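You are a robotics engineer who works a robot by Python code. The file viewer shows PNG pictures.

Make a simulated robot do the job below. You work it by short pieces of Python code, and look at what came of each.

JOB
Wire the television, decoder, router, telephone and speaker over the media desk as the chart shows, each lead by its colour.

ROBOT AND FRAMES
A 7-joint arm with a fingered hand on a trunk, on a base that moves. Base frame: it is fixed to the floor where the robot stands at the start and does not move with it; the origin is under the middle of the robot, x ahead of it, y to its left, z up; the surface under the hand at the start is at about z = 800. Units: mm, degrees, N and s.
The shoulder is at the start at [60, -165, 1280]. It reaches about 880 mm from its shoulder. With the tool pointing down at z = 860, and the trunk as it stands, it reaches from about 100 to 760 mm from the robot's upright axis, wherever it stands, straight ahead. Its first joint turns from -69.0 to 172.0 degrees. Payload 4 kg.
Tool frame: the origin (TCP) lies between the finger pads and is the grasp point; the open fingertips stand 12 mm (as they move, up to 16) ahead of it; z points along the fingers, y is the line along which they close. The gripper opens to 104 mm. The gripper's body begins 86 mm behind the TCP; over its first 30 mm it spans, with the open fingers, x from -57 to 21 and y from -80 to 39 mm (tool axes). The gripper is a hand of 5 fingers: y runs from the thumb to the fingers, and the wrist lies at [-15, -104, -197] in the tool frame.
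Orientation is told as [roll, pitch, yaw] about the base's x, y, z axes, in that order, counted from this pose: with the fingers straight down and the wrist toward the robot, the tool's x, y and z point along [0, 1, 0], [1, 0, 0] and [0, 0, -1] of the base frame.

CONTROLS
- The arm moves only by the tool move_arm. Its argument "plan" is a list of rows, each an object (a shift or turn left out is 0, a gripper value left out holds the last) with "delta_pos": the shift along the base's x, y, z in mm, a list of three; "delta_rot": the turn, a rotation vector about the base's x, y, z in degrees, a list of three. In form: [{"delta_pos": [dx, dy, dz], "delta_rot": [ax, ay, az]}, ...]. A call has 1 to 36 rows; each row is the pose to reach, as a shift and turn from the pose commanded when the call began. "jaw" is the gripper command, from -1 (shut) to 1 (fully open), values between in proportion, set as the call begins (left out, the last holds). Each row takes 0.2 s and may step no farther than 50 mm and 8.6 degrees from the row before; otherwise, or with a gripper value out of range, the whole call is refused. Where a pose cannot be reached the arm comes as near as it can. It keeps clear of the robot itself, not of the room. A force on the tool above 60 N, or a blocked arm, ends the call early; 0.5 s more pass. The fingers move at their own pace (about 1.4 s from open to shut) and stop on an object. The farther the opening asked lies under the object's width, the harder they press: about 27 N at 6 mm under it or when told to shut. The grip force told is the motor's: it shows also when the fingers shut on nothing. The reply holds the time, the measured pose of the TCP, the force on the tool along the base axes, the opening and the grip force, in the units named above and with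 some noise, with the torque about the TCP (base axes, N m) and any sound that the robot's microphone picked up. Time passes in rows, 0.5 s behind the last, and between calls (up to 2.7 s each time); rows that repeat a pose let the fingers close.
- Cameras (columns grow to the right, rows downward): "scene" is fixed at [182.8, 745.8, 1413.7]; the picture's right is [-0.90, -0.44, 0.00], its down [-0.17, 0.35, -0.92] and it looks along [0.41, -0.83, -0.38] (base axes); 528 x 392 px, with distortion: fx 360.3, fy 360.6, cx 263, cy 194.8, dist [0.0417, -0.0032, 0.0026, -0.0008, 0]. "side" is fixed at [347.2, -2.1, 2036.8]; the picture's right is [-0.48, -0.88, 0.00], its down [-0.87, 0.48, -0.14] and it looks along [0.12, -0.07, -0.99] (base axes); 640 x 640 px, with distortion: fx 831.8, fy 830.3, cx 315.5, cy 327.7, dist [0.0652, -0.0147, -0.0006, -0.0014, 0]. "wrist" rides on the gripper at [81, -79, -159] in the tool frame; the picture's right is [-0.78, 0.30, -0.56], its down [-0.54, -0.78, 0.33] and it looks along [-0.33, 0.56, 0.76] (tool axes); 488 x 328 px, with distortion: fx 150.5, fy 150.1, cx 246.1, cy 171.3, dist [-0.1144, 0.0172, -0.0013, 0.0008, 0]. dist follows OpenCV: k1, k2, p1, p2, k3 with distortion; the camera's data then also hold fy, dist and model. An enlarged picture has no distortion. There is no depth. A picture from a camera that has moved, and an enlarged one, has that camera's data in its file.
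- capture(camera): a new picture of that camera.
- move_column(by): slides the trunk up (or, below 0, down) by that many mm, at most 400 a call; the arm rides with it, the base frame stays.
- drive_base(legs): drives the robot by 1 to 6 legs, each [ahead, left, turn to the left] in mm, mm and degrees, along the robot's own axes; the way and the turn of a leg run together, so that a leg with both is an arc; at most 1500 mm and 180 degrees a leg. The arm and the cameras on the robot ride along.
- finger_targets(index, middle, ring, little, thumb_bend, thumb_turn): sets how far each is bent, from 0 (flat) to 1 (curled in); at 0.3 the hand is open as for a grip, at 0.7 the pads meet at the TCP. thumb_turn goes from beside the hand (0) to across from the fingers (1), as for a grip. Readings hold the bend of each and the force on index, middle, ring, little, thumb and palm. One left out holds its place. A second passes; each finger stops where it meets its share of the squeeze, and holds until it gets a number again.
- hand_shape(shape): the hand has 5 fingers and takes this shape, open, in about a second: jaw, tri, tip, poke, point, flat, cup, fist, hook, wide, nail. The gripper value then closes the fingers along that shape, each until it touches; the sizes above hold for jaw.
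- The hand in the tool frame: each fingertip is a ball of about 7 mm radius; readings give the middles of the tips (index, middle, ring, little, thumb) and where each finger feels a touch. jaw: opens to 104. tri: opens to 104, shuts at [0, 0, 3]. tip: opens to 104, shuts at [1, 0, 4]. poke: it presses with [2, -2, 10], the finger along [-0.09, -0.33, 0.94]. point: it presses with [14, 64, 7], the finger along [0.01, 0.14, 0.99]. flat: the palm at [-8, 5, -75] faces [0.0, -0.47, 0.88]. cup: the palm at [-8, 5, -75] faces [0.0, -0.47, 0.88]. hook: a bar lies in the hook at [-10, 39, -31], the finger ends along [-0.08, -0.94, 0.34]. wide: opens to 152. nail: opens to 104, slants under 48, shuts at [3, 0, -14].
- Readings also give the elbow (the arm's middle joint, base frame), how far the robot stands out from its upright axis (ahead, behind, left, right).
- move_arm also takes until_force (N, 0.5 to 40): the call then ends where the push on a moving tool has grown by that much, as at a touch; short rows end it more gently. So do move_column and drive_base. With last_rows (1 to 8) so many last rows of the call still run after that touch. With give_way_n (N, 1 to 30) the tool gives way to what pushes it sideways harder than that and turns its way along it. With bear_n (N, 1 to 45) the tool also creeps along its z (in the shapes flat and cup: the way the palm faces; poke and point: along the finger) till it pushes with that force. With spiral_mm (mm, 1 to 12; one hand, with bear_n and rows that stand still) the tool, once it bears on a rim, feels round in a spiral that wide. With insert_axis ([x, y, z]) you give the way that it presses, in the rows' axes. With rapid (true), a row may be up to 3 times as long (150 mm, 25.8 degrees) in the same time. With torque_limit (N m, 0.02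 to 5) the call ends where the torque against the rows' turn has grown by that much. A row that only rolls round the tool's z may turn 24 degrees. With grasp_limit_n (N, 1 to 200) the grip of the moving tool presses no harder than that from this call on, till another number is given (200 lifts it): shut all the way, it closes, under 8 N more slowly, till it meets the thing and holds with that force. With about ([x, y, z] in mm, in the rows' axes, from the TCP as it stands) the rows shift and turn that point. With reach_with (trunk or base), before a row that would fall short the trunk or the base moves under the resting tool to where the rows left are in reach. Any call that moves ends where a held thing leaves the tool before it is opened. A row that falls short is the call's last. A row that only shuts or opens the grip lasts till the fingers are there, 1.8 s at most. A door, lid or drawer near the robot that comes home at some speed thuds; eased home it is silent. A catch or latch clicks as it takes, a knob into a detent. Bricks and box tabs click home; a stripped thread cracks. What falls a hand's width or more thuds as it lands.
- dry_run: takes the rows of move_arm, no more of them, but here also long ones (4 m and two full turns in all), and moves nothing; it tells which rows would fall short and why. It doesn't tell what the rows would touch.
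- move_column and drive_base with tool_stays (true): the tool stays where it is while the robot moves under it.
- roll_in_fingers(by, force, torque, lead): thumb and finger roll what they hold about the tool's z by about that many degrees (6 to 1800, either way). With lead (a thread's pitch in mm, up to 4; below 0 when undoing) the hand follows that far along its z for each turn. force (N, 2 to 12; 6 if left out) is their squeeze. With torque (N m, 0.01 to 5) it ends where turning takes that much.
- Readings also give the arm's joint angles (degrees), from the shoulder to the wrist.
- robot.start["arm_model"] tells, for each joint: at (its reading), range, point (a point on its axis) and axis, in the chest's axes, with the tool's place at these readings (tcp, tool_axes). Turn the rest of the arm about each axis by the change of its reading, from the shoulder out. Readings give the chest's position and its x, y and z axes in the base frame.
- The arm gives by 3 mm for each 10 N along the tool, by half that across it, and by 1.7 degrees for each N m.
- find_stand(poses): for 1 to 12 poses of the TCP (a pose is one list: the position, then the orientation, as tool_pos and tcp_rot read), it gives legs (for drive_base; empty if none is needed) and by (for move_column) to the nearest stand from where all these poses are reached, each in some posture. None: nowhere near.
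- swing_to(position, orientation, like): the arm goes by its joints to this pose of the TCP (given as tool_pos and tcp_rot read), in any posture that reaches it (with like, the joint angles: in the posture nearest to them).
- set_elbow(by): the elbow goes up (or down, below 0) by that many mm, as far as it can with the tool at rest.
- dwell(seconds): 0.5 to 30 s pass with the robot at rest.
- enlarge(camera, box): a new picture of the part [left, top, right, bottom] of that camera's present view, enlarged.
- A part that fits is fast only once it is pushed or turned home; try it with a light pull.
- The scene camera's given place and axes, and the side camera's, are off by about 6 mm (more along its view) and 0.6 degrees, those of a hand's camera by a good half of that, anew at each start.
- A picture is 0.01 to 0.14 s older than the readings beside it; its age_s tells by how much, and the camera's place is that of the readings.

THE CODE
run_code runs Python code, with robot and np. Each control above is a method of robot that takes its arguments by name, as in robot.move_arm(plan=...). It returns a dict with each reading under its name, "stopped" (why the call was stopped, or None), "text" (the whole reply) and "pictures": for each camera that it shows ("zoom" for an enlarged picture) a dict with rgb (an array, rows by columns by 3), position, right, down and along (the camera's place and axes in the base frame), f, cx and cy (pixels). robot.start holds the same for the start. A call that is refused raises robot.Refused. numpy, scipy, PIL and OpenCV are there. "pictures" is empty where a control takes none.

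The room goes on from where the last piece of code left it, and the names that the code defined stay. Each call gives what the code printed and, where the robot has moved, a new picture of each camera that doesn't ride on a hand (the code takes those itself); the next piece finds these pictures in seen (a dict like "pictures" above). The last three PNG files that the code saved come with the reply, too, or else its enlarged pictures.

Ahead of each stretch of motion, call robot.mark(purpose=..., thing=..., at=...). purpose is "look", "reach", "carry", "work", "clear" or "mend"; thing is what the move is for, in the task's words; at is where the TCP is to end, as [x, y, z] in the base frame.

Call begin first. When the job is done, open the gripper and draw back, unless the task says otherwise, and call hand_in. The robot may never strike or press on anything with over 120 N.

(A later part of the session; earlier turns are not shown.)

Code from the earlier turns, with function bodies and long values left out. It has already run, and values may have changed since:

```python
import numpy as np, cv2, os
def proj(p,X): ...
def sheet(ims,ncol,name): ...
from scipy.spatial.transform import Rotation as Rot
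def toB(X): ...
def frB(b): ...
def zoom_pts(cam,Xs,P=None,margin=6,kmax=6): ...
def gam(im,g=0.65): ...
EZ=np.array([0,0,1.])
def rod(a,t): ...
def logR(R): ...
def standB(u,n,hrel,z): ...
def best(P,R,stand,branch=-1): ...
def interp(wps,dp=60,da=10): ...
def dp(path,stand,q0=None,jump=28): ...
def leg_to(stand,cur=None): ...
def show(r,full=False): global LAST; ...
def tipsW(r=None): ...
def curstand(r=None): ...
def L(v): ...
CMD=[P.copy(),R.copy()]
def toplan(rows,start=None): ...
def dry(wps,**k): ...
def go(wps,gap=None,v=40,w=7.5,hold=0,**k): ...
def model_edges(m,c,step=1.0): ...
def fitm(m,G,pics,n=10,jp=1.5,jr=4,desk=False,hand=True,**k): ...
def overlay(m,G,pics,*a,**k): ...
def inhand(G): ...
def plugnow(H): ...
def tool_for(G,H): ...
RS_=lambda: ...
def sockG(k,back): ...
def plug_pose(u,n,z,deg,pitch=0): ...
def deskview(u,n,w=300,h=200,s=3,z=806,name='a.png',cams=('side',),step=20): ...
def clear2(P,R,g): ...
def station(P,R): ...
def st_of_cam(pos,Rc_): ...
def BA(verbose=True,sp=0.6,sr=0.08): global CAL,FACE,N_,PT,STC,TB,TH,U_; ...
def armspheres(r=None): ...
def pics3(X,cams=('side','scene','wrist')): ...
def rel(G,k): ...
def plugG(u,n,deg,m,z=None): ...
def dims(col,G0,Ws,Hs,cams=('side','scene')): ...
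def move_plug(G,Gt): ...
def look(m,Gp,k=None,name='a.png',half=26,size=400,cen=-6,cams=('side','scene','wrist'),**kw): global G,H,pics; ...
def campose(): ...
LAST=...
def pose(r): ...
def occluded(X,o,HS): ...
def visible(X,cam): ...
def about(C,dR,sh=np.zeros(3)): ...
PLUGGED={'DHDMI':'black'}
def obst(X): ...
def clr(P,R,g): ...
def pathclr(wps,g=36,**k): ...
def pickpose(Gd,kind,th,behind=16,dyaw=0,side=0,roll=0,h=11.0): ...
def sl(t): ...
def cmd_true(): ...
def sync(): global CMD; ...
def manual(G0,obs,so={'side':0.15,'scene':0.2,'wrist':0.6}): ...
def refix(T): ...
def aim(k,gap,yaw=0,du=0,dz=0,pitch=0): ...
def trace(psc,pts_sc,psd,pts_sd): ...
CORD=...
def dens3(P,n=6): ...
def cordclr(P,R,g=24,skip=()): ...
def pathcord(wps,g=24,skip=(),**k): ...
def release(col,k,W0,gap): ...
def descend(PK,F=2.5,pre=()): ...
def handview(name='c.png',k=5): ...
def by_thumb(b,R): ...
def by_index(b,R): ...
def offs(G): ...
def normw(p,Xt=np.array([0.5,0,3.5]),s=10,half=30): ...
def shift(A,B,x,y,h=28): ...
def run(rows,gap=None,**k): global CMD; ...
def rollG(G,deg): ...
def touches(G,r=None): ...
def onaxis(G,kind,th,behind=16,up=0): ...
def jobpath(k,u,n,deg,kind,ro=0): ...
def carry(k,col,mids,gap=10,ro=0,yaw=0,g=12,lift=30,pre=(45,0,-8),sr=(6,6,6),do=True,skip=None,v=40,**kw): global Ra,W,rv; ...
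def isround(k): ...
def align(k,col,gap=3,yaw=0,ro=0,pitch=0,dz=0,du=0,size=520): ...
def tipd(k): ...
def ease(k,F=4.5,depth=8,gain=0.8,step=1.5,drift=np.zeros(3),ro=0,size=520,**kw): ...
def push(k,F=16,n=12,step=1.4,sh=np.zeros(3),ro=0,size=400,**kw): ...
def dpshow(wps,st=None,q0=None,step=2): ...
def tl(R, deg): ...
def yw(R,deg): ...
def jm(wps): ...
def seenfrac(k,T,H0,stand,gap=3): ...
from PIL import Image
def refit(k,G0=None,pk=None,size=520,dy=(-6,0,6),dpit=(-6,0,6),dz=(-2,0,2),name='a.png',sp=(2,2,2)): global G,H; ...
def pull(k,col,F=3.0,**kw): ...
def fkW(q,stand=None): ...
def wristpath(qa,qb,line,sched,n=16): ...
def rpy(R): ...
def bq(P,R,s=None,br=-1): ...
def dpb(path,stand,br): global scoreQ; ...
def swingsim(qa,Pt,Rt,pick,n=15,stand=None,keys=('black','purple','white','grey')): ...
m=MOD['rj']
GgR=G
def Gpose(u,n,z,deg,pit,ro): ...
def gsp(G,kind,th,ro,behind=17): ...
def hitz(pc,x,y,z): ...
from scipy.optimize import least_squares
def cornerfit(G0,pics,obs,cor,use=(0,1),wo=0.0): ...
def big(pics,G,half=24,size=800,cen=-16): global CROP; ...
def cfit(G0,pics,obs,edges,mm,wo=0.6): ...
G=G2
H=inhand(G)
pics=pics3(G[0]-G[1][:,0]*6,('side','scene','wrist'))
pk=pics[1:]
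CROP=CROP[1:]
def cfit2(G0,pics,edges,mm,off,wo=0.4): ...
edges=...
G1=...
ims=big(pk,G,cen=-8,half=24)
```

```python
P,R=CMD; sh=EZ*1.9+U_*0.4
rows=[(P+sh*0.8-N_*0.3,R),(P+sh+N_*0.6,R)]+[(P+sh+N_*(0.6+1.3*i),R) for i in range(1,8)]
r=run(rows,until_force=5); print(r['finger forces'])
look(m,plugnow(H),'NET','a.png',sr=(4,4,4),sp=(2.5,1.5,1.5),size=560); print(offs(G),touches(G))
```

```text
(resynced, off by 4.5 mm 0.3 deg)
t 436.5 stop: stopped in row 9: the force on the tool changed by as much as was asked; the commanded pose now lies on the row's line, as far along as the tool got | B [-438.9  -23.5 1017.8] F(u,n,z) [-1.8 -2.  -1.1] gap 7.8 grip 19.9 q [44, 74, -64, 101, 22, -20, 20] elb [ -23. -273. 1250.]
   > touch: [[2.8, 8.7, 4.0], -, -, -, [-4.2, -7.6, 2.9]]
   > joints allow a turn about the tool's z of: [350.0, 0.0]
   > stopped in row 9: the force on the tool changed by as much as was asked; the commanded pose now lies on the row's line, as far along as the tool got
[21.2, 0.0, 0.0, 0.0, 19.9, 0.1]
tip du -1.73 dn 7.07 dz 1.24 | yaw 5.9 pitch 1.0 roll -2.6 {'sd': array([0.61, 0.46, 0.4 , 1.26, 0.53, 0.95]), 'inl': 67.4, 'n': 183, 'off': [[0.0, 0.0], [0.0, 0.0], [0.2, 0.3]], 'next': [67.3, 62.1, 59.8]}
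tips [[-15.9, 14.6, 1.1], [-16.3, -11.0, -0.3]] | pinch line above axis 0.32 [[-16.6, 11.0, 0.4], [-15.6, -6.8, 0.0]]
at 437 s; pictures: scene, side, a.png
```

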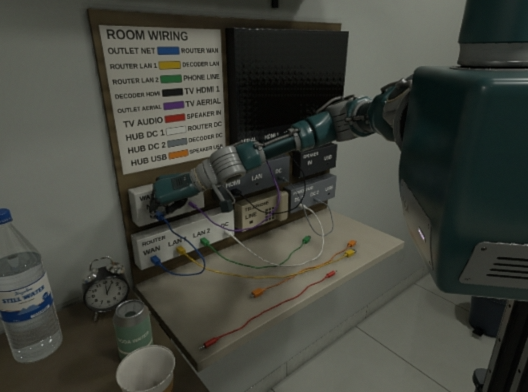

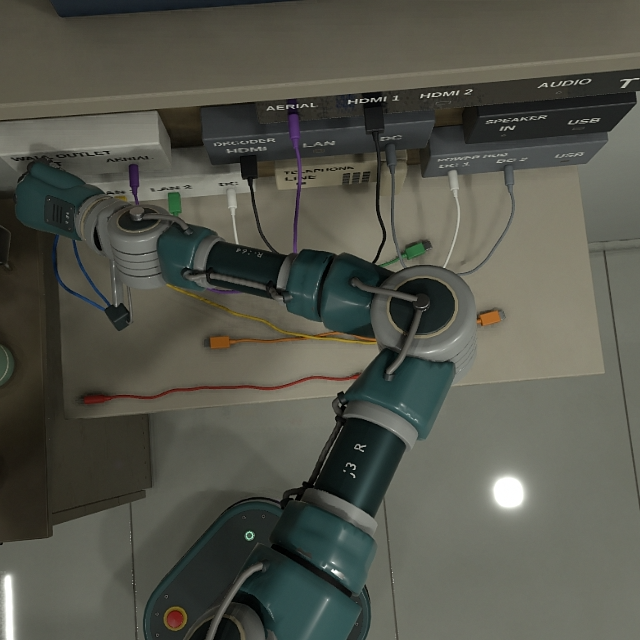

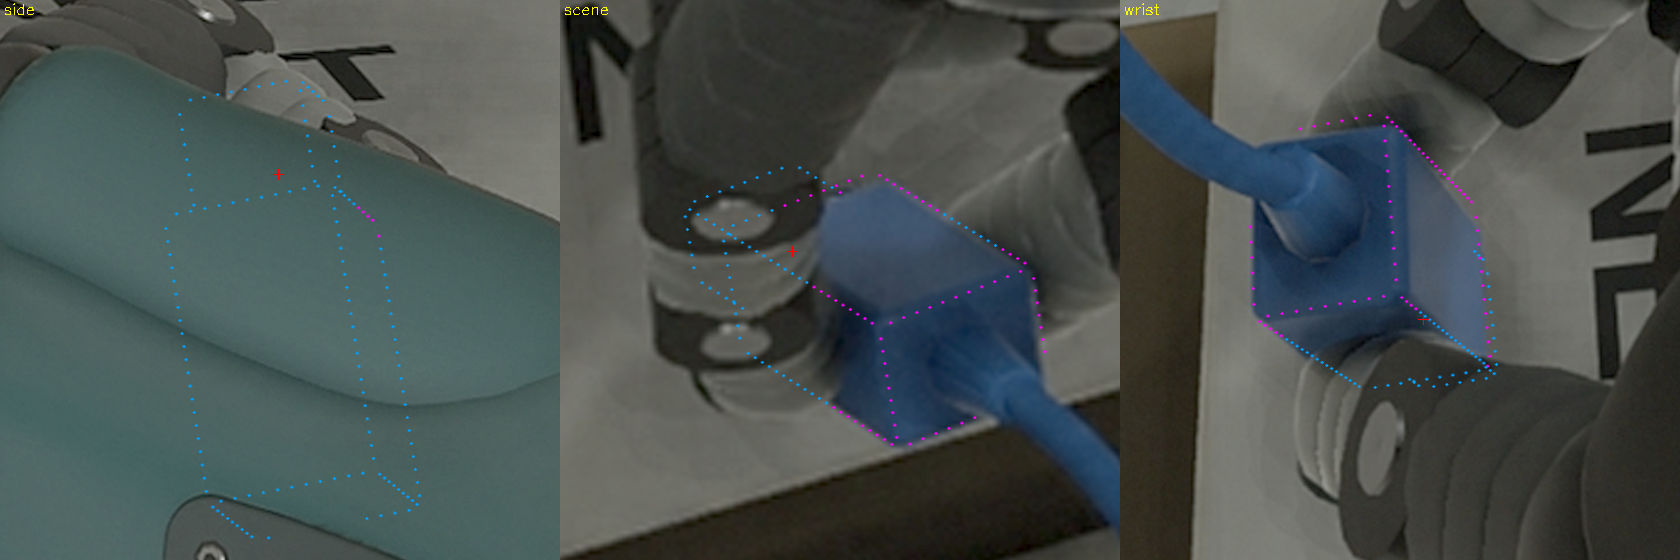

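```python
ok=push('NET',F=16,n=12,step=1.4,sh=-U_*1.3-EZ*0.4,grasp_limit_n=26,size=480)
if ok:
    r=pull('NET','blue')
    look(m,aim('NET',-m['l']+0.2),'NET','b.png',sr=(3,3,3),sp=(2.5,0.8,0.8),size=480)
```

```text
(off by [-0.61 -8.9  -0.23] 0.6 deg)
t 439.1 stop: None | B [-438.4  -15.6 1017.2] F(u,n,z) [ -1.4 -17.1  -0.8] gap 7.1 grip 26.3 q [46, 74, -66, 98, 26, -18, 16] elb [ -34. -271. 1251.]
   > touch: [[1.1, 7.6, 4.1], -, -, [-49.3, 10.8, -41.4], [-2.5, -7.0, 2.8]]
   > joints allow a turn about the tool's z of: [340.0, 0.0]
   > heard: snap
[30.2, 0.0, 0.0, 1.3, 28.9, 0.0]
tip du -0.16 dn 12.22 dz -0.29 | yaw 0.3 pitch -1.1 roll -0.9 {'sd': array([0.6 , 0.35, 0.36, 1.12, 0.58, 0.69]), 'inl': 65.2, 'n': 144, 'off': [[0.0, 0.0], [-0.0, 0.0], [-0.0, 0.0]], 'next': [65.1, 65.1, 65.1]}
tips [[-13.8, 11.1, 0.8], [-13.4, -12.5, -0.1]] | pinch line above axis 0.38 [[-13.6, 7.7, 0.6], [-13.3, -7.3, -0.5]]
   (off by [ 0.27  3.36 -0.63] 0.4 deg)
t 440.8 stop: None | B [-437.5  -17.8 1016.8] F(u,n,z) [-5.2  0.6 -1.3] gap 7.0 grip 26.0 q [44, 74, -64, 100, 23, -20, 19] elb [ -27. -274. 1250.]
   > touch: [[0.4, 8.5, 4.1], -, -, -, [-4.9, -6.7, 1.7]]
   > joints allow a turn about the tool's z of: [350.0, 0.0]
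tip du -0.32 dn 12.04 dz 0.10 | yaw 2.4 pitch -0.1 roll 0.6 {'sd': array([0.6 , 0.35, 0.35, 1.25, 0.61, 0.7 ]), 'inl': 62.6, 'n': 138, 'off': [[0.0, 0.0], [0.0, -0.0], [-0.0, -0.0]], 'next': [62.4, 62.4, 62.3]}
at 441 s; pictures: scene, side, a.png, b.png
```

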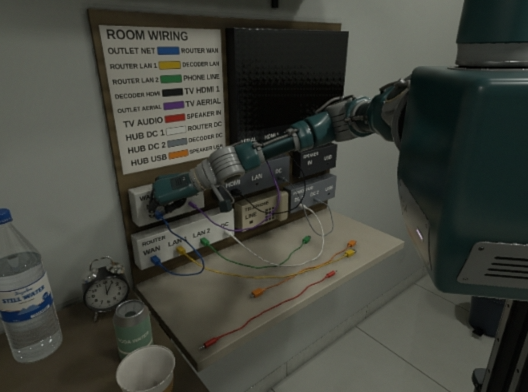

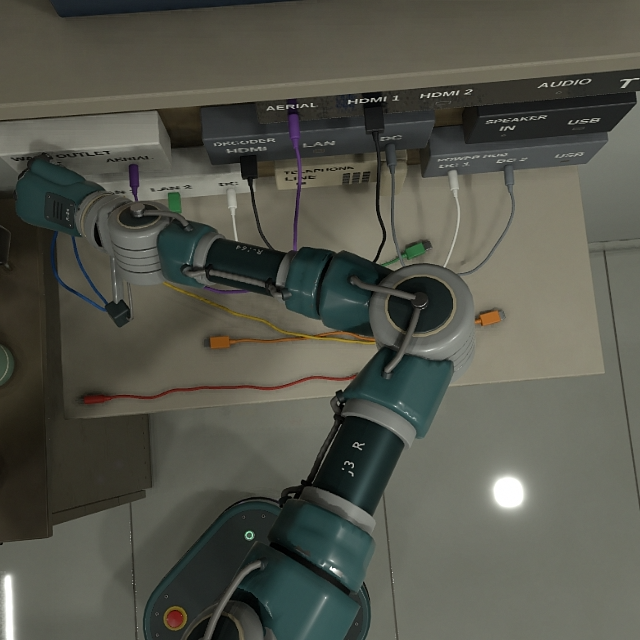

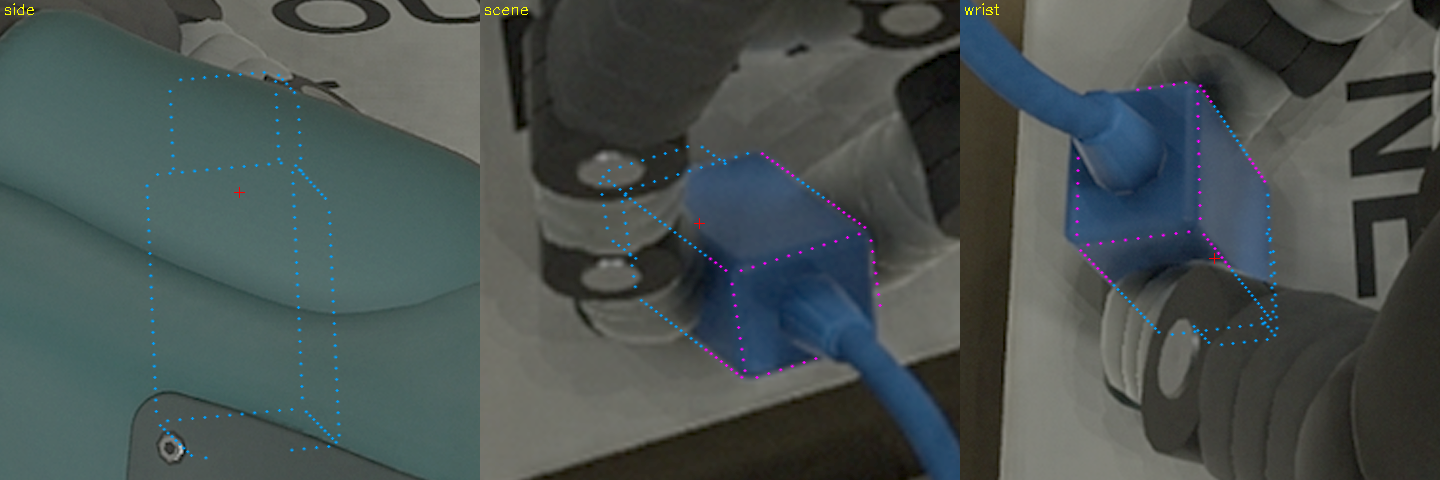

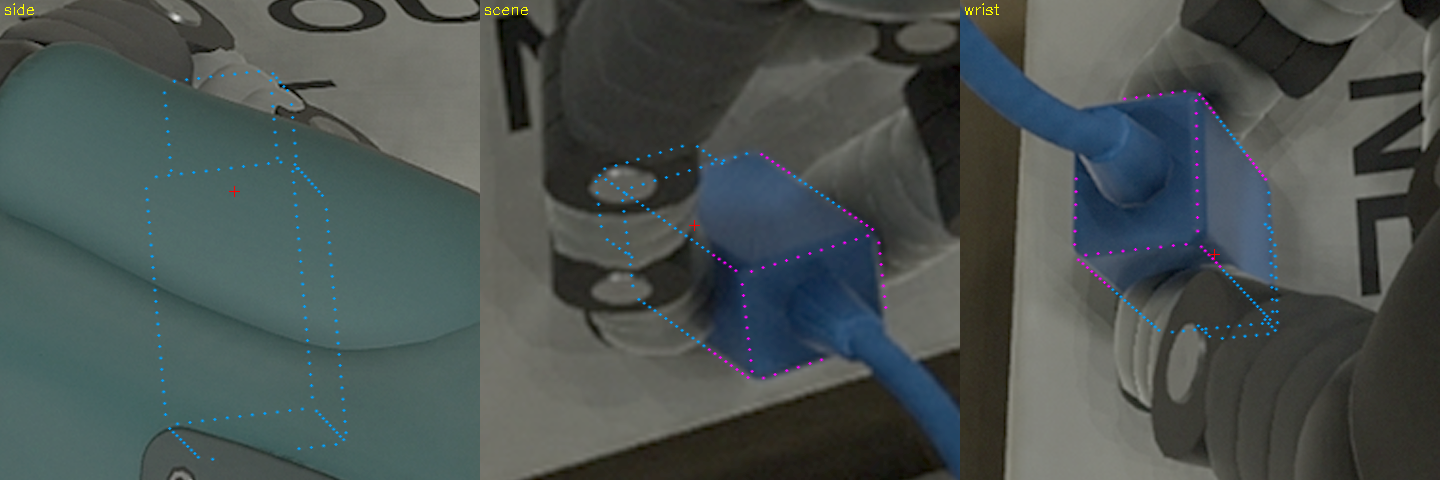

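```python
P,R=CMD
r=run([(P-U_*1.2-N_*1.2,R),(P-U_*1.5-N_*2.4,R),(P-U_*1.5-N_*3.4,R)],until_force=8)
look(m,aim('NET',-m['l']+0.2),'NET','b.png',sr=(3,3,3),sp=(2.5,0.8,0.8),size=480)
```

```text
(off by [ 1.28  4.15 -0.93] 0.6 deg)
t 441.7 stop: None | B [-438.   -20.5 1016.5] F(u,n,z) [-1.6  6.6 -1.6] gap 6.8 grip 25.5 q [43, 74, -63, 101, 21, -21, 20] elb [ -27. -275. 1249.]
   > touch: [[0.2, 7.5, 4.1], -, -, -, [-5.4, -6.0, 1.9]]
   > joints allow a turn about the tool's z of: [350.0, 0.0]
tip du -0.29 dn 11.93 dz 0.10 | yaw 3.3 pitch -0.1 roll -0.6 {'sd': array([0.59, 0.36, 0.36, 1.28, 0.61, 0.71]), 'inl': 62.2, 'n': 137, 'off': [[0.0, 0.0], [0.0, -0.0], [0.0, 0.0]], 'next': [61.7, 61.7, 61.6]}
at 442 s; pictures: scene, side, b.png
```

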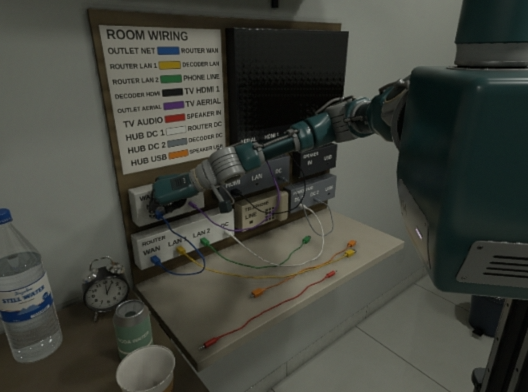

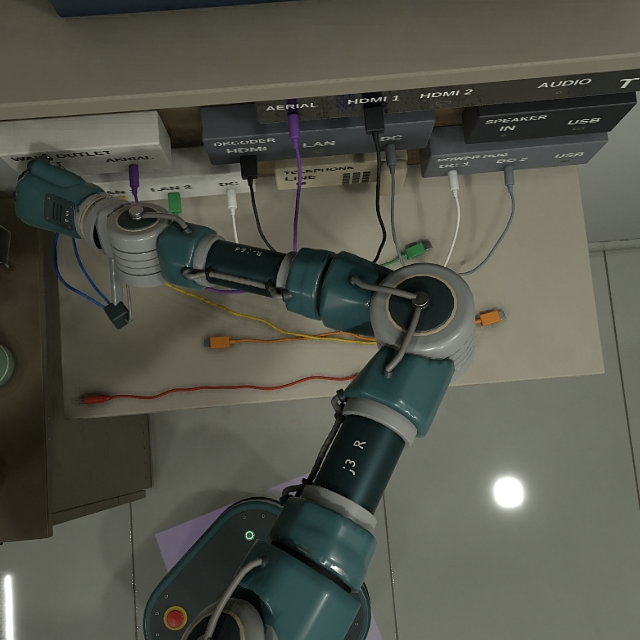

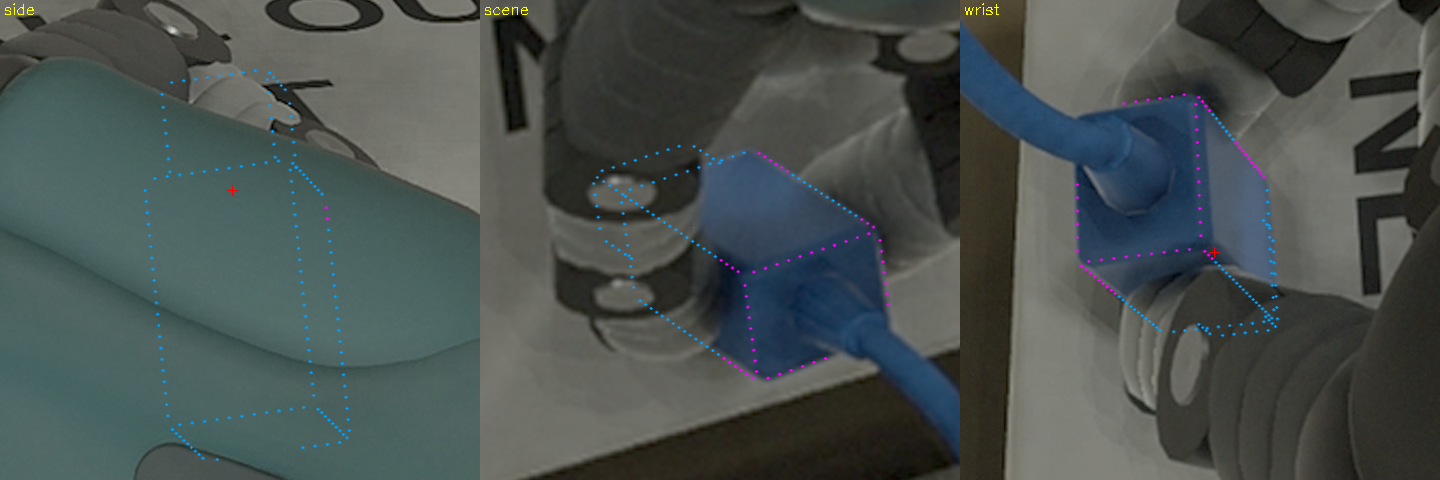

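```python
PLUGGED['NET']='blue'
P,R=CMD
W0=[(P+EZ*12-N_*5+U_*1,R),(P+EZ*35-N_*30+U_*2,R),(P+EZ*55-N_*110+U_*15,yw(R,-10))]
print(pathclr(W0,g=26,v=14)); print(pathcord(W0,g=26,v=14)); dry(W0,v=14)
r=release('blue','NET',W0,26)
look(m,aim('NET',-m['l']+0.2),'NET','b.png',sr=(3,3,3),sp=(2.5,0.8,0.8),size=400)
pa=zoom_pts('scene',[frB([-480,0,1050]),frB([-100,-260,800]),frB([-480,-260,800]),frB([-100,0,1050])]); pb=zoom_pts('side',[frB([-480,0,1050]),frB([-100,-260,800]),frB([-480,-260,800]),frB([-100,0,1050])])
sheet([cv2.resize(gam(pa['rgb']),None,fx=640/pa['rgb'].shape[0],fy=640/pa['rgb'].shape[0]),gam(pb['rgb'])],2,'a.png')
```

```text
[0.1, 1.4, 7.7, 16.9, 27.8, 37.7, 48.3, 59.8, 71.9, 80.5, 84.2]
{'black': [166, 174, 183, 191, 199, 205, 213, 216, 219, 222, 223], 'purple': [53, 57, 62, 69, 74, 78, 82, 86, 90, 93, 95], 'blue': [121, 131, 140, 149, 155, 162, 168, 175, 183, 188, 191], 'grey': [299, 305, 312, 318, 326, 334, 343, 352, 361, 367, 369], 'white': [214, 220, 227, 233, 236, 238, 242, 246, 250, 254, 255], 'green': [157, 165, 172, 178, 182, 186, 191, 197, 204, 208, 210], 'yellow': [120, 130, 139, 147, 153, 158, 165, 173, 180, 186, 188]}
11 rows: every row is in reach
   (off by [0.35 3.19 0.37] 0.3 deg)
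t 446.5 stop: None | B [-423.9 -131.4 1072.8] F(u,n,z) [ 0.8  0.6 -0.7] gap 26.7 grip 0.1 q [38, 80, -58, 130, 9, -51, 40] elb [  -1. -287. 1269.]
   > joints allow a turn about the tool's z of: [180.0, -240.0]
tip du -0.18 dn 11.54 dz 0.28 | yaw 2.4 pitch -0.1 roll 0.5 {'sd': array([0.24, 0.15, 0.25, 0.6 , 0.43, 0.32]), 'inl': 188.1, 'n': 346, 'off': [[-0.0, 0.0], [0.1, 0.1], [0.7, 0.3]], 'next': [179.4, 178.6, 173.1]}
Traceback (most recent call last):
  File "code263", line 8, in <module>
    sheet([cv2.resize(gam(pa['rgb']),None,fx=640/pa['rgb'].shape[0],fy=640/pa['rgb'].shape[0]),gam(pb['rgb'])],2,'a.png')
    ~~~~~^^^^^^^^^^^^^^^^^^^^^^^^^^^^^^^^^^^^^^^^^^^^^^^^^^^^^^^^^^^^^^^^^^^^^^^^^^^^^^^^^^^^^^^^^^^^^^^^^^^^^^^^^^^^^^^^
  File "code6", line 18, in sheet
    for i,im in enumerate(ims): S[i//ncol*h:(i//ncol+1)*h,i%ncol*w:(i%ncol+1)*w]=im
                                ~^^^^^^^^^^^^^^^^^^^^^^^^^^^^^^^^^^^^^^^^^^^^^^^
ValueError: could not broadcast input array from shape (640,640,3) into shape (640,860,3)
at 446 s; pictures: scene, side, b.png
```

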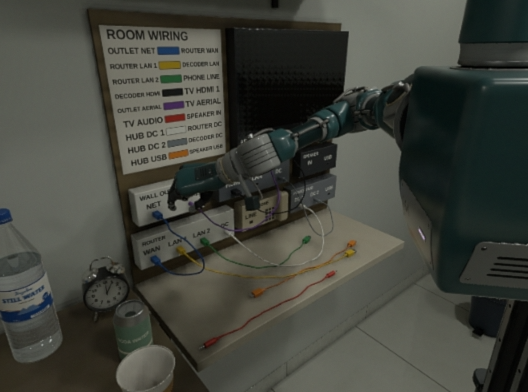

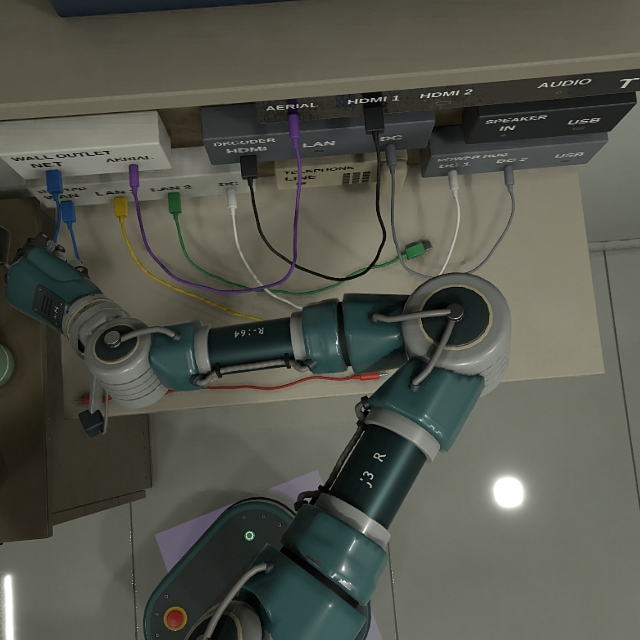

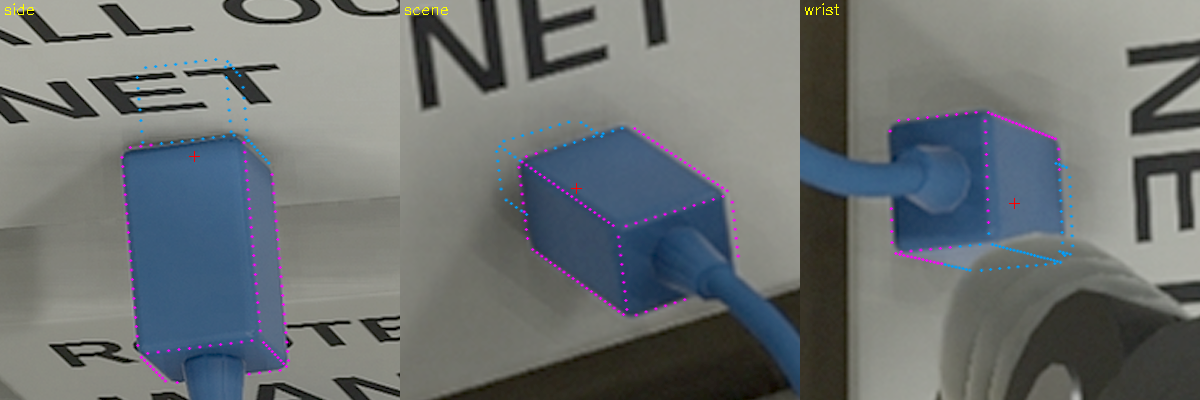

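```python
CORD['blue']=np.array([[-439,-40,1015],[-435,-100,995],[-410,-160,950],[-365,-210,910],[-400,-170,880],[-450,-100,880],[-459,-40,889]])
look(m,GgR,None,'b.png',cams=('side','scene'),desk=True,hand=False,sr=(1,1,8),sp=(4,4,0.5),cen=-10); GgR=G
PK=pickpose(GgR,'B',38,behind=17,roll=-1,h=8)
Ra=CMD[1]; rv=logR(PK[1]@Ra.T); print(np.degrees(rv),toB(PK[0]),clr(*PK,26),cordclr(*PK,26))
W=[(frB([-350,-235,1045]),sl(0.25)),(frB([-200,-255,950]),sl(0.55)),(frB([-60,-200,885]),sl(0.85)),(frB([5,-120,852]),sl(1)),(PK[0]+EZ*24,PK[1])]
print(pathclr(W,g=26)); print(pathcord(W,g=26))
H0=(PK[1].T@(GgR[0]-PK[0]),PK[1].T@GgR[1]); T1=tool_for(aim('LINE',70),H0); T2=tool_for(aim('LINE',-18),H0)
dpshow([tuple(CMD)]+W+[PK,(PK[0]+EZ*40,PK[1]),T1,T2],step=3)
path=interp([tuple(CMD)]+W+[PK,(PK[0]+EZ*40,PK[1]),T1,T2],80,15)[1:]
d=robot.dry_run(plan=toplan(path)); print(len(path),d['text'])
```

```text
centre [ 33.7 -93.  806.8] front [ 47.  -88.6 806.7] dir -71.7 pitch -0.5 roll 0.6 {'sd': array([0.2 , 0.16, 0.27, 0.56, 0.39, 0.29]), 'inl': 188.2, 'n': 360, 'off': [[-0.0, 0.0], [0.0, -0.1]], 'next': [187.9, 187.7, 187.7]}
[-20.99   7.46 -56.07] [ 28.33 -94.81 810.73] (45.7, 5, 5.8) {'black': (46, 13), 'purple': (99, 13), 'blue': (232, 14), 'grey': (31, 13), 'white': (11, 14), 'green': (16, 11), 'yellow': (13, 14)}
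[91.8, 116.5, 145.7, 162.8, 169.1, 174.9, 186.4, 187.6, 182.6, 172.8, 165.9, 165.2, 153.8, 126.7, 94.6, 64.1, 46.0, 39.6]
{'black': [217, 209, 203, 196, 178, 159, 140, 121, 104, 84, 59, 40, 31, 14, 14, 25, 27, 28], 'purple': [89, 89, 92, 96, 82, 67, 59, 61, 58, 50, 50, 53, 68, 79, 85, 83, 87, 89], 'blue': [70, 81, 94, 104, 102, 103, 110, 123, 138, 154, 170, 191, 201, 198, 198, 205, 220, 227], 'grey': [369, 367, 357, 344, 318, 289, 262, 238, 213, 184, 153, 122, 92, 61, 37, 32, 26, 25], 'white': [249, 240, 236, 232, 213, 190, 164, 140, 118, 96, 79, 67, 59, 41, 37, 32, 29, 28], 'green': [207, 204, 208, 208, 192, 173, 159, 152, 143, 130, 117, 99, 83, 66, 47, 31, 25, 27], 'yellow': [188, 193, 198, 198, 187, 174, 162, 147, 130, 113, 98, 84, 71, 66, 71, 59, 43, 36]}
margin -99
20 would fall short: row 2, 3, 4, 5 (row 2: joint 4 at its end (1 is at the shoulder); short by 39.0 mm and 5.0 degrees; another posture of the arm reaches the last pose; with reach_with the robot looks for a place from which the rows are in reach)
fingertips at the last pose, as now bent (base frame): [[678.0, -136.0, 891.0], [636.0, -145.0, 929.0], [638.0, -149.0, 948.0], [639.0, -152.0, 961.0], [661.0, -174.0, 892.0]]
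at 446 s; pictures: scene, side, b.png
```

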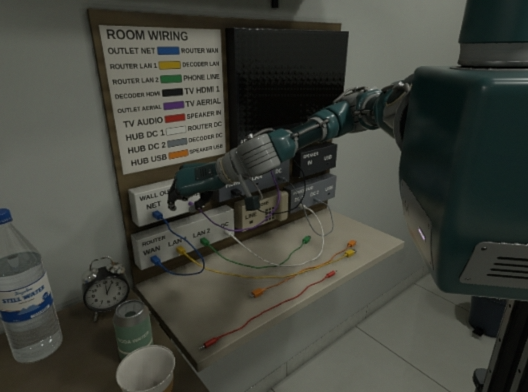

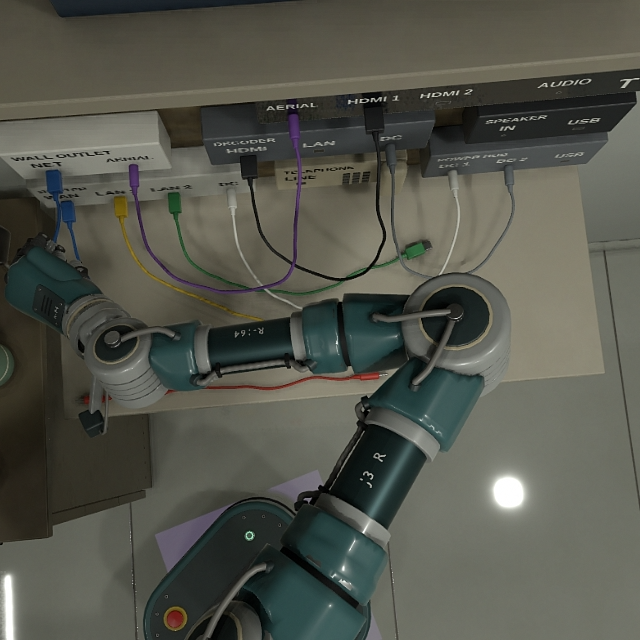

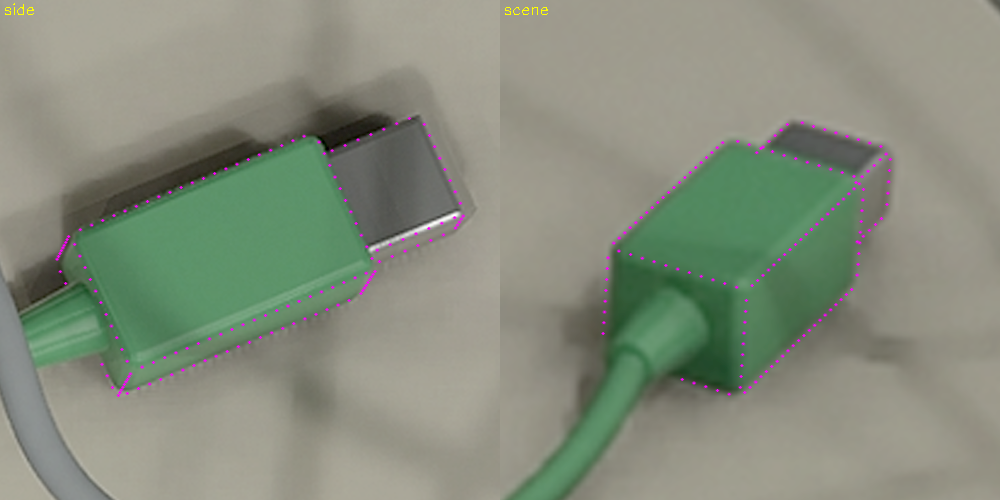

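```python
jobs=(('LINE',34,-93,-72,'B'),('DLAN',85,-237,-90,'B'),('HUSB',136,-202,-82,'B'),('SUSB',-10,-205,95,'A'),('SIN',-52,-274,-90,'B'),('AUDIO',-70,-230,115,'A'))
JP=[jobpath(*j) for j in jobs]; res=[]
for u in (-150,-100,-50,0,50):
  for n in (-660,-707,-750):
    for h in (5,15,27,38):
      for z in (1330,1400):
        s2=standB(u,n,h,z); o=[min(round(best(P,R,s2)[0]) for P,R in (p[1],p[3],p[4])) for p in JP]; res.append((min(o),u,n,h,z,o))
res.sort(key=lambda t:-t[0])
for x in res[:14]: print(x)
```

```text
(17, -50, -707, 38, 1400, [47, 29, 23, 33, 17, 18])
(17, 0, -707, 38, 1400, [42, 24, 29, 28, 17, 18])
(17, 0, -750, 38, 1400, [46, 27, 20, 31, 19, 17])
(17, 50, -707, 38, 1400, [37, 19, 31, 24, 18, 17])
(16, -50, -750, 5, 1330, [33, 20, 19, 24, 16, 16])
(16, 0, -750, 15, 1330, [39, 18, 30, 21, 16, 16])
(16, 50, -750, 38, 1330, [37, 17, 30, 20, 16, 19])
(15, -50, -750, 15, 1330, [41, 23, 23, 26, 15, 19])
(15, -50, -750, 27, 1330, [44, 26, 24, 28, 15, 22])
(15, 0, -750, 27, 1330, [39, 21, 31, 23, 15, 19])
(15, 0, -750, 27, 1400, [41, 24, 16, 29, 20, 15])
(15, 50, -750, 27, 1330, [36, 17, 28, 18, 15, 17])
(14, -150, -660, 27, 1330, [35, 18, 17, 27, 14, 14])
(14, -150, -660, 27, 1400, [48, 27, 14, 34, 18, 18])
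at 446 s; pictures: none, as the robot has not moved
```

```python
st=standB(-20,-707,35,curstand()[3]); s0=curstand()
def ride(T,s0,s1):
    Rz=rod(EZ,np.radians(s1[2]-s0[2])); return np.array([s1[0],s1[1],s1[3]-s0[3]])+Rz@(T[0]-np.array([s0[0],s0[1],0])),Rz@T[1]
Ra=CMD[1]; rv=logR(PK[1]@Ra.T)
Wa=[(frB([-425,-205,1060]),sl(0.4)),(frB([-420,-262,1010]),sl(0.8))]
print(pathclr(Wa,g=26)); print(pathcord(Wa,g=26)); dry(Wa)
for t in (0.25,0.5,0.75,1):
    s1=tuple(np.array(s0)+(np.array(st)-np.array(s0))*t); T=ride(Wa[-1],s0,s1); print(toB(T[0]).round(),clr(*T,26),cordclr(*T,26))
Wb=[(frB([-50,-205,900]),sl(0.97)),(frB([8,-120,848]),sl(1)),(PK[0]+EZ*22,PK[1])]
print(pathclr(Wb,g=26,start=T)); print(pathcord(Wb,g=26,start=T))
v,Q=dp(interp([tuple(CMD)]+Wa,80,12),s0,np.radians(LAST['joint angles'])); print(v,Q[-1].round())
dpshow([T]+Wb+[PK,(PK[0]+EZ*40,PK[1]),T1,T2],st,np.radians(Q[-1]),step=3); print(leg_to(st))
```

```text
[88.1, 102.1, 117.4, 132.7, 145.9, 143.0, 134.3, 127.6, 121.2]
{'black': [226, 233, 242, 250, 256, 261, 268, 271, 272], 'purple': [96, 103, 114, 125, 132, 136, 139, 141, 142], 'blue': [70, 75, 82, 89, 91, 89, 87, 87, 88], 'grey': [379, 396, 403, 409, 414, 418, 422, 425, 426], 'white': [256, 261, 266, 272, 275, 277, 276, 275, 274], 'green': [212, 217, 224, 230, 233, 229, 226, 225, 225], 'yellow': [190, 196, 203, 206, 205, 201, 197, 195, 194]}
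9 rows: every row is in reach
[-337. -257. 1010.] (158.7, 14, 99.0) {'black': (199, 2), 'purple': (91, 2), 'blue': (89, 2), 'grey': (349, 11), 'white': (219, 2), 'green': (189, 2), 'yellow': (179, 2)}
[-255. -252. 1010.] (181.4, 3, 99.0) {'black': (137, 2), 'purple': (64, 2), 'blue': (129, 1), 'grey': (272, 2), 'white': (180, 2), 'green': (181, 2), 'yellow': (186, 2)}
[-172. -249. 1010.] (170.0, 1, 99.0) {'black': (88, 2), 'purple': (46, 1), 'blue': (184, 0), 'grey': (196, 2), 'white': (170, 2), 'green': (201, 2), 'yellow': (191, 2)}
[ -89. -245. 1010.] (177.8, 0, 99.0) {'black': (64, 2), 'purple': (64, 0), 'blue': (239, 14), 'grey': (130, 2), 'white': (179, 2), 'green': (211, 2), 'yellow': (192, 2)}
[173.5, 166.1, 154.7, 143.2, 123.2, 92.9, 64.6, 46.7, 40.1]
{'black': [53, 39, 34, 26, 10, 13, 27, 29, 29], 'purple': [62, 56, 58, 71, 78, 84, 86, 89, 90], 'blue': [229, 211, 198, 192, 191, 196, 208, 221, 227], 'grey': [118, 98, 83, 71, 50, 32, 31, 27, 25], 'white': [162, 130, 99, 70, 45, 33, 30, 29, 27], 'green': [194, 160, 128, 99, 74, 49, 29, 23, 26], 'yellow': [176, 144, 112, 84, 72, 72, 58, 41, 34]}
8.741845667484823 [ 100.   23. -138.  123.   54. -105.  105.]
margin 9.1
[ -89. -245. 1010.] [ 100.   23. -138.  123.   54. -105.  105.] 9 best 9
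[ -21. -162.  874.] [  77.   36. -134.  100.   30.  -97.   91.] 13 best 27
[ 28. -95. 811.] [  62.   42. -120.   82.   17.  -85.   81.] 27 best 39
[-24. -97. 865.] [  69.   49. -124.   99.    2.  -80.   72.] 23 best 45
[-103. -100.  887.] [  78.   53. -134.  103.  -22.  -56.   67.] 13 best 41
[-129.  -13.  894.] [  81.   51. -135.   85.  -37.  -32.   79.] 12 best 59
[-129.  -13.  894.] [  81.   51. -135.   85.  -37.  -32.   79.] 12 best 59
[-166.46891950407334, -211.5293016462874, -7.798972898132871]
at 446 s; pictures: scene, side
```

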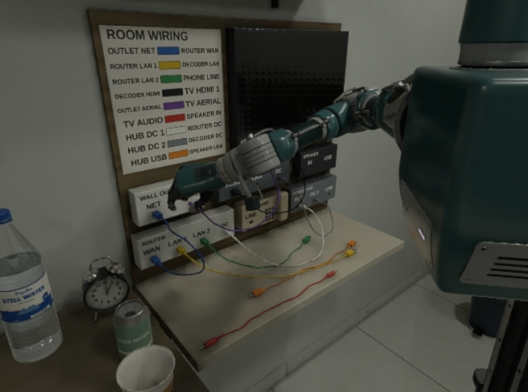

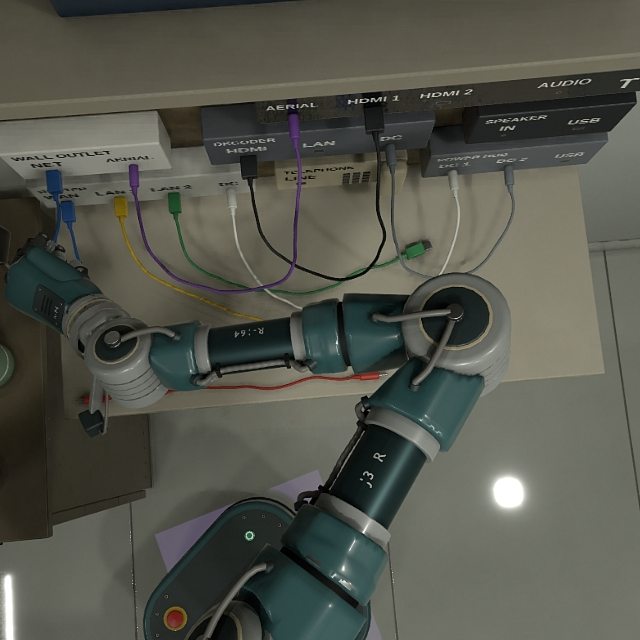

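```python
Wa=[(frB([-425,-205,1055]),sl(0.35)),(frB([-420,-260,990]),sl(0.62))]
print(pathclr(Wa,g=26)); print({k:min(v) for k,v in pathcord(Wa,g=26).items()})
cl=[]
for t in np.linspace(0,1,9):
    s1=tuple(np.array(s0)+(np.array(st)-np.array(s0))*t); T=ride(Wa[-1],s0,s1); cl.append(min(v[0] for v in cordclr(*T,26).values()))
print(cl)
if dry(Wa) and min(cl)>35:
    robot.mark(purpose='reach',thing='green plug (right end)',at=L(PK[0]))
    r=go(Wa)
    if not r['stopped']:
        r=robot.drive_base(legs=[leg_to(st)]); show(r); sync(); print(curstand(),st)
```

```text
[89.2, 106.3, 125.0, 143.6, 130.3, 119.6, 115.5]
{'black': 227, 'purple': 96, 'blue': 70, 'grey': 380, 'white': 256, 'green': 212, 'yellow': 181}
[77, 66, 71, 71, 59, 51, 47, 52, 59]
7 rows: every row is in reach
   (off by [ 0.99 -2.48 -2.5 ] 0.5 deg)
t 448.5 stop: None | B [-419.  -262.5  987.5] F(u,n,z) [-0.   0.5  0.3] gap 26.7 grip 0.0 q [19, 36, -53, 128, -24, -115, 31] elb [-143. -349. 1056.]
   > joints allow a turn about the tool's z of: [90.0, -270.0]
t 450.9 stop: None | B [ -82.6 -240.1  989. ] F(u,n,z) [-0.4  0.1  0.3] gap 26.7 grip 0.1 q [19, 36, -53, 128, -24, -115, 31] elb [ 176. -365. 1056.]
(-5.2, 18.4, 11.0, 1321.4) (np.float64(-8.933113874433188), np.float64(25.798495573661747), np.float64(11.20102710186713), 1322.5)
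at 451 s; pictures: scene, side
```

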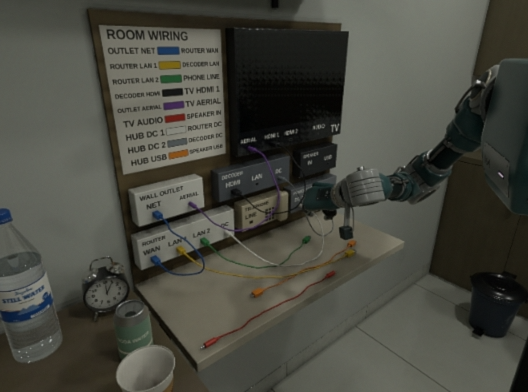

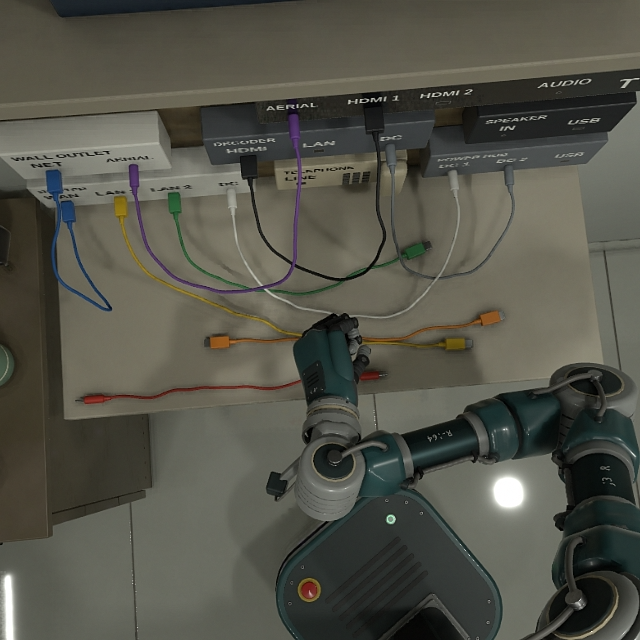

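```python
Ra=CMD[1]; rv=logR(PK[1]@Ra.T)
Wb=[(frB([-55,-200,895]),sl(0.65)),(frB([8,-120,846]),sl(1)),(PK[0]+EZ*20,PK[1])]
print(pathclr(Wb,g=26)); print(pathcord(Wb,g=26))
path=interp([tuple(CMD)]+Wb+[PK,(PK[0]+EZ*40,PK[1]),T1,T2],80,15)[1:]
d=robot.dry_run(plan=toplan(path)); print(len(path),d['text'].split('\n')[0])
if dry(Wb,v=32):
    r=go(Wb,v=32)
    look(m,GgR,None,'a.png',desk=True,sr=(1,1,3),sp=(2,2,0.5),cen=-10,size=450); print(offs(G)); print(toB(tipsW()[[0,4]]).round(1))
```

```text
[172.8, 159.8, 146.9, 128.9, 96.8, 66.5, 47.5, 40.7]
{'black': [47, 35, 29, 13, 14, 27, 30, 31], 'purple': [67, 60, 67, 77, 86, 86, 89, 91], 'blue': [237, 222, 201, 194, 197, 207, 221, 228], 'grey': [110, 92, 80, 58, 37, 32, 28, 26], 'white': [140, 106, 75, 47, 35, 30, 29, 25], 'green': [172, 135, 101, 74, 50, 28, 21, 24], 'yellow': [154, 120, 87, 71, 70, 58, 39, 32]}
14 every row is in reach
10 rows: every row is in reach
   (off by [ 0.55 -0.63 -1.73] 0.2 deg)
t 453.4 stop: None | B [ 28.9 -95.4 829. ] F(u,n,z) [0.1 0.  0. ] gap 26.7 grip 0.1 q [13, 36, -40, 88, -24, -87, 39] elb [ 199. -382. 1050.]
   > joints allow a turn about the tool's z of: [100.0, -160.0]
centre [ 33.9 -93.1 806.9] front [ 47.2 -88.7 807. ] dir -71.9 pitch 0.3 roll 0.5 {'sd': array([0.2 , 0.17, 0.29, 0.53, 0.31, 0.35]), 'inl': 175.7, 'n': 415, 'off': [[-0.1, -0.1], [0.1, -0.0], [-0.0, 0.4]], 'next': [175.2, 175.0, 174.7]}
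tips [[-16.9, 19.7, 19.9], [-17.1, -21.7, 19.7]] | pinch line above axis 19.83
[[  25.   -75.4  827. ]
 [  37.6 -114.8  826.4]]
at 453 s; pictures: scene, side, a.png
```

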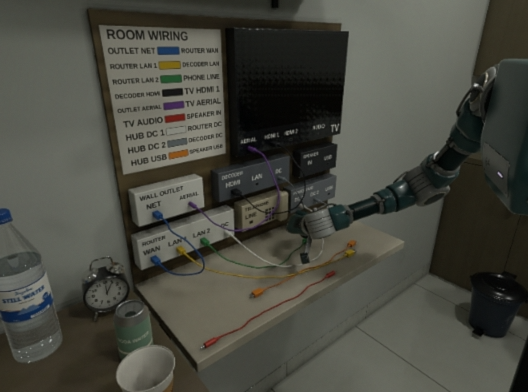

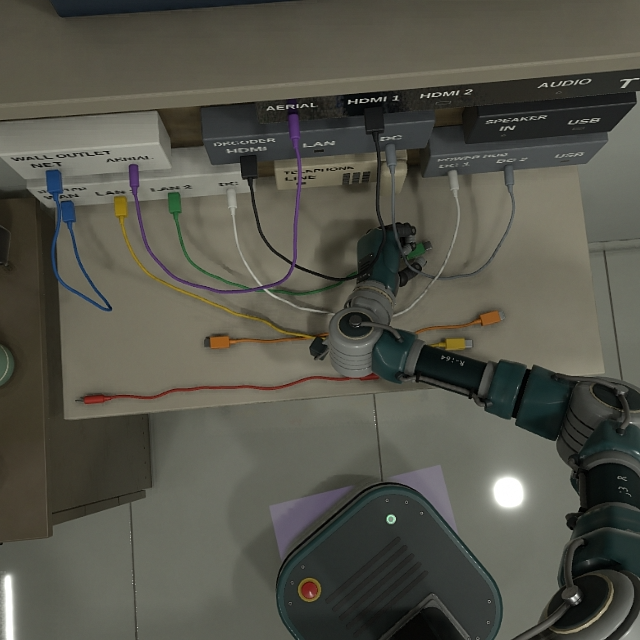

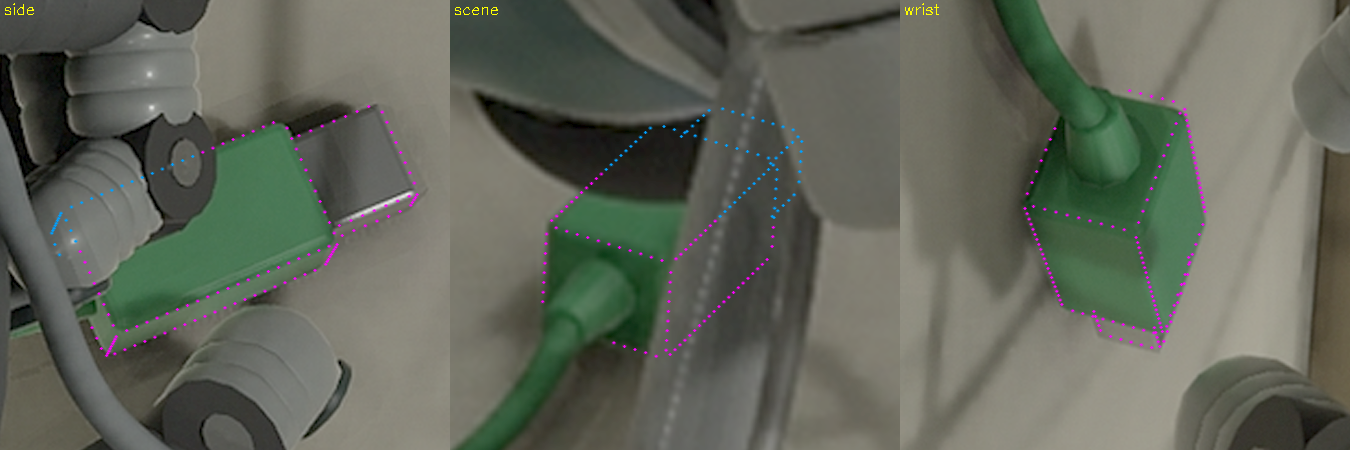

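```python
GgR=G; PK=pickpose(G,'B',38,behind=17,roll=-1,h=8)
r=descend(PK,F=3)
if r['stopped']:
    P,R=CMD; r=run([(P-EZ*0.6,R)]*4,gap=0,grasp_limit_n=22); print(r['finger forces'])
    look(m,GgR,None,'a.png',sr=(3,3,4),sp=(2,2,1),cen=-10,size=450); print(offs(G),touches(G))
```

```text
(off by [-0.96 -0.74  1.07] 0.3 deg)
t 454.4 stop: None | B [ 27.4 -95.2 815.3] F(u,n,z) [0.1 0.3 0.8] gap 26.7 grip 0.0 q [13, 35, -41, 85, -25, -85, 41] elb [ 192. -385. 1046.]
   > joints allow a turn about the tool's z of: [90.0, -150.0]
   (resynced, off by 5.8 mm 0.2 deg)
t 456.2 stop: stopped in row 7: the force on the tool changed by as much as was asked; the commanded pose now lies on the row's line, as far along as the tool got | B [ 27.9 -95.2 810. ] F(u,n,z) [0.2 0.4 2.6] gap 24.1 grip 0.0 q [13, 35, -41, 84, -25, -84, 41] elb [ 190. -383. 1046.]
   > touch: [-, -, -, -, [1.9, -24.3, 12.2]]
   > joints allow a turn about the tool's z of: [90.0, -150.0]
   > stopped in row 7: the force on the tool changed by as much as was asked; the commanded pose now lies on the row's line, as far along as the tool got
[0.0, 0.0, 0.1, 0.0, 2.1, 0.0] [[23.7, -74.9, 807.5], [37.6, -114.0, 808.6]]
t 457.7 stop: None | B [ 28.  -94.4 809. ] F(u,n,z) [-0.1  1.3  3.2] gap 7.3 grip 22.3 q [13, 35, -41, 84, -26, -84, 41] elb [ 190. -383. 1046.]
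   > mean force: [0.77, -0.08, 3.16]
   > touch: [[1.3, 7.6, 5.2], -, -, -, [0.1, -9.1, 3.2]]
   > joints allow a turn about the tool's z of: [90.0, -150.0]
[24.0, 0.0, 0.0, 0.0, 21.0, 0.1]
centre [ 33.1 -92.7 806.4] front [ 46.4 -88.3 806.6] dir -71.9 pitch 0.7 roll -0.1 {'sd': array([0.21, 0.2 , 0.48, 0.76, 0.51, 0.46]), 'inl': 110.3, 'n': 213, 'off': [[-0.0, -0.0], [-0.2, 0.2]], 'next': [110.3, 109.6, 109.5]}
tips [[-16.2, 12.3, -0.9], [-16.5, -12.8, 1.2]] | pinch line above axis 0.12 [[-16.1, 7.6, -1.4], [-16.9, -9.1, 0.4]]
at 458 s; pictures: scene, side, a.png
```

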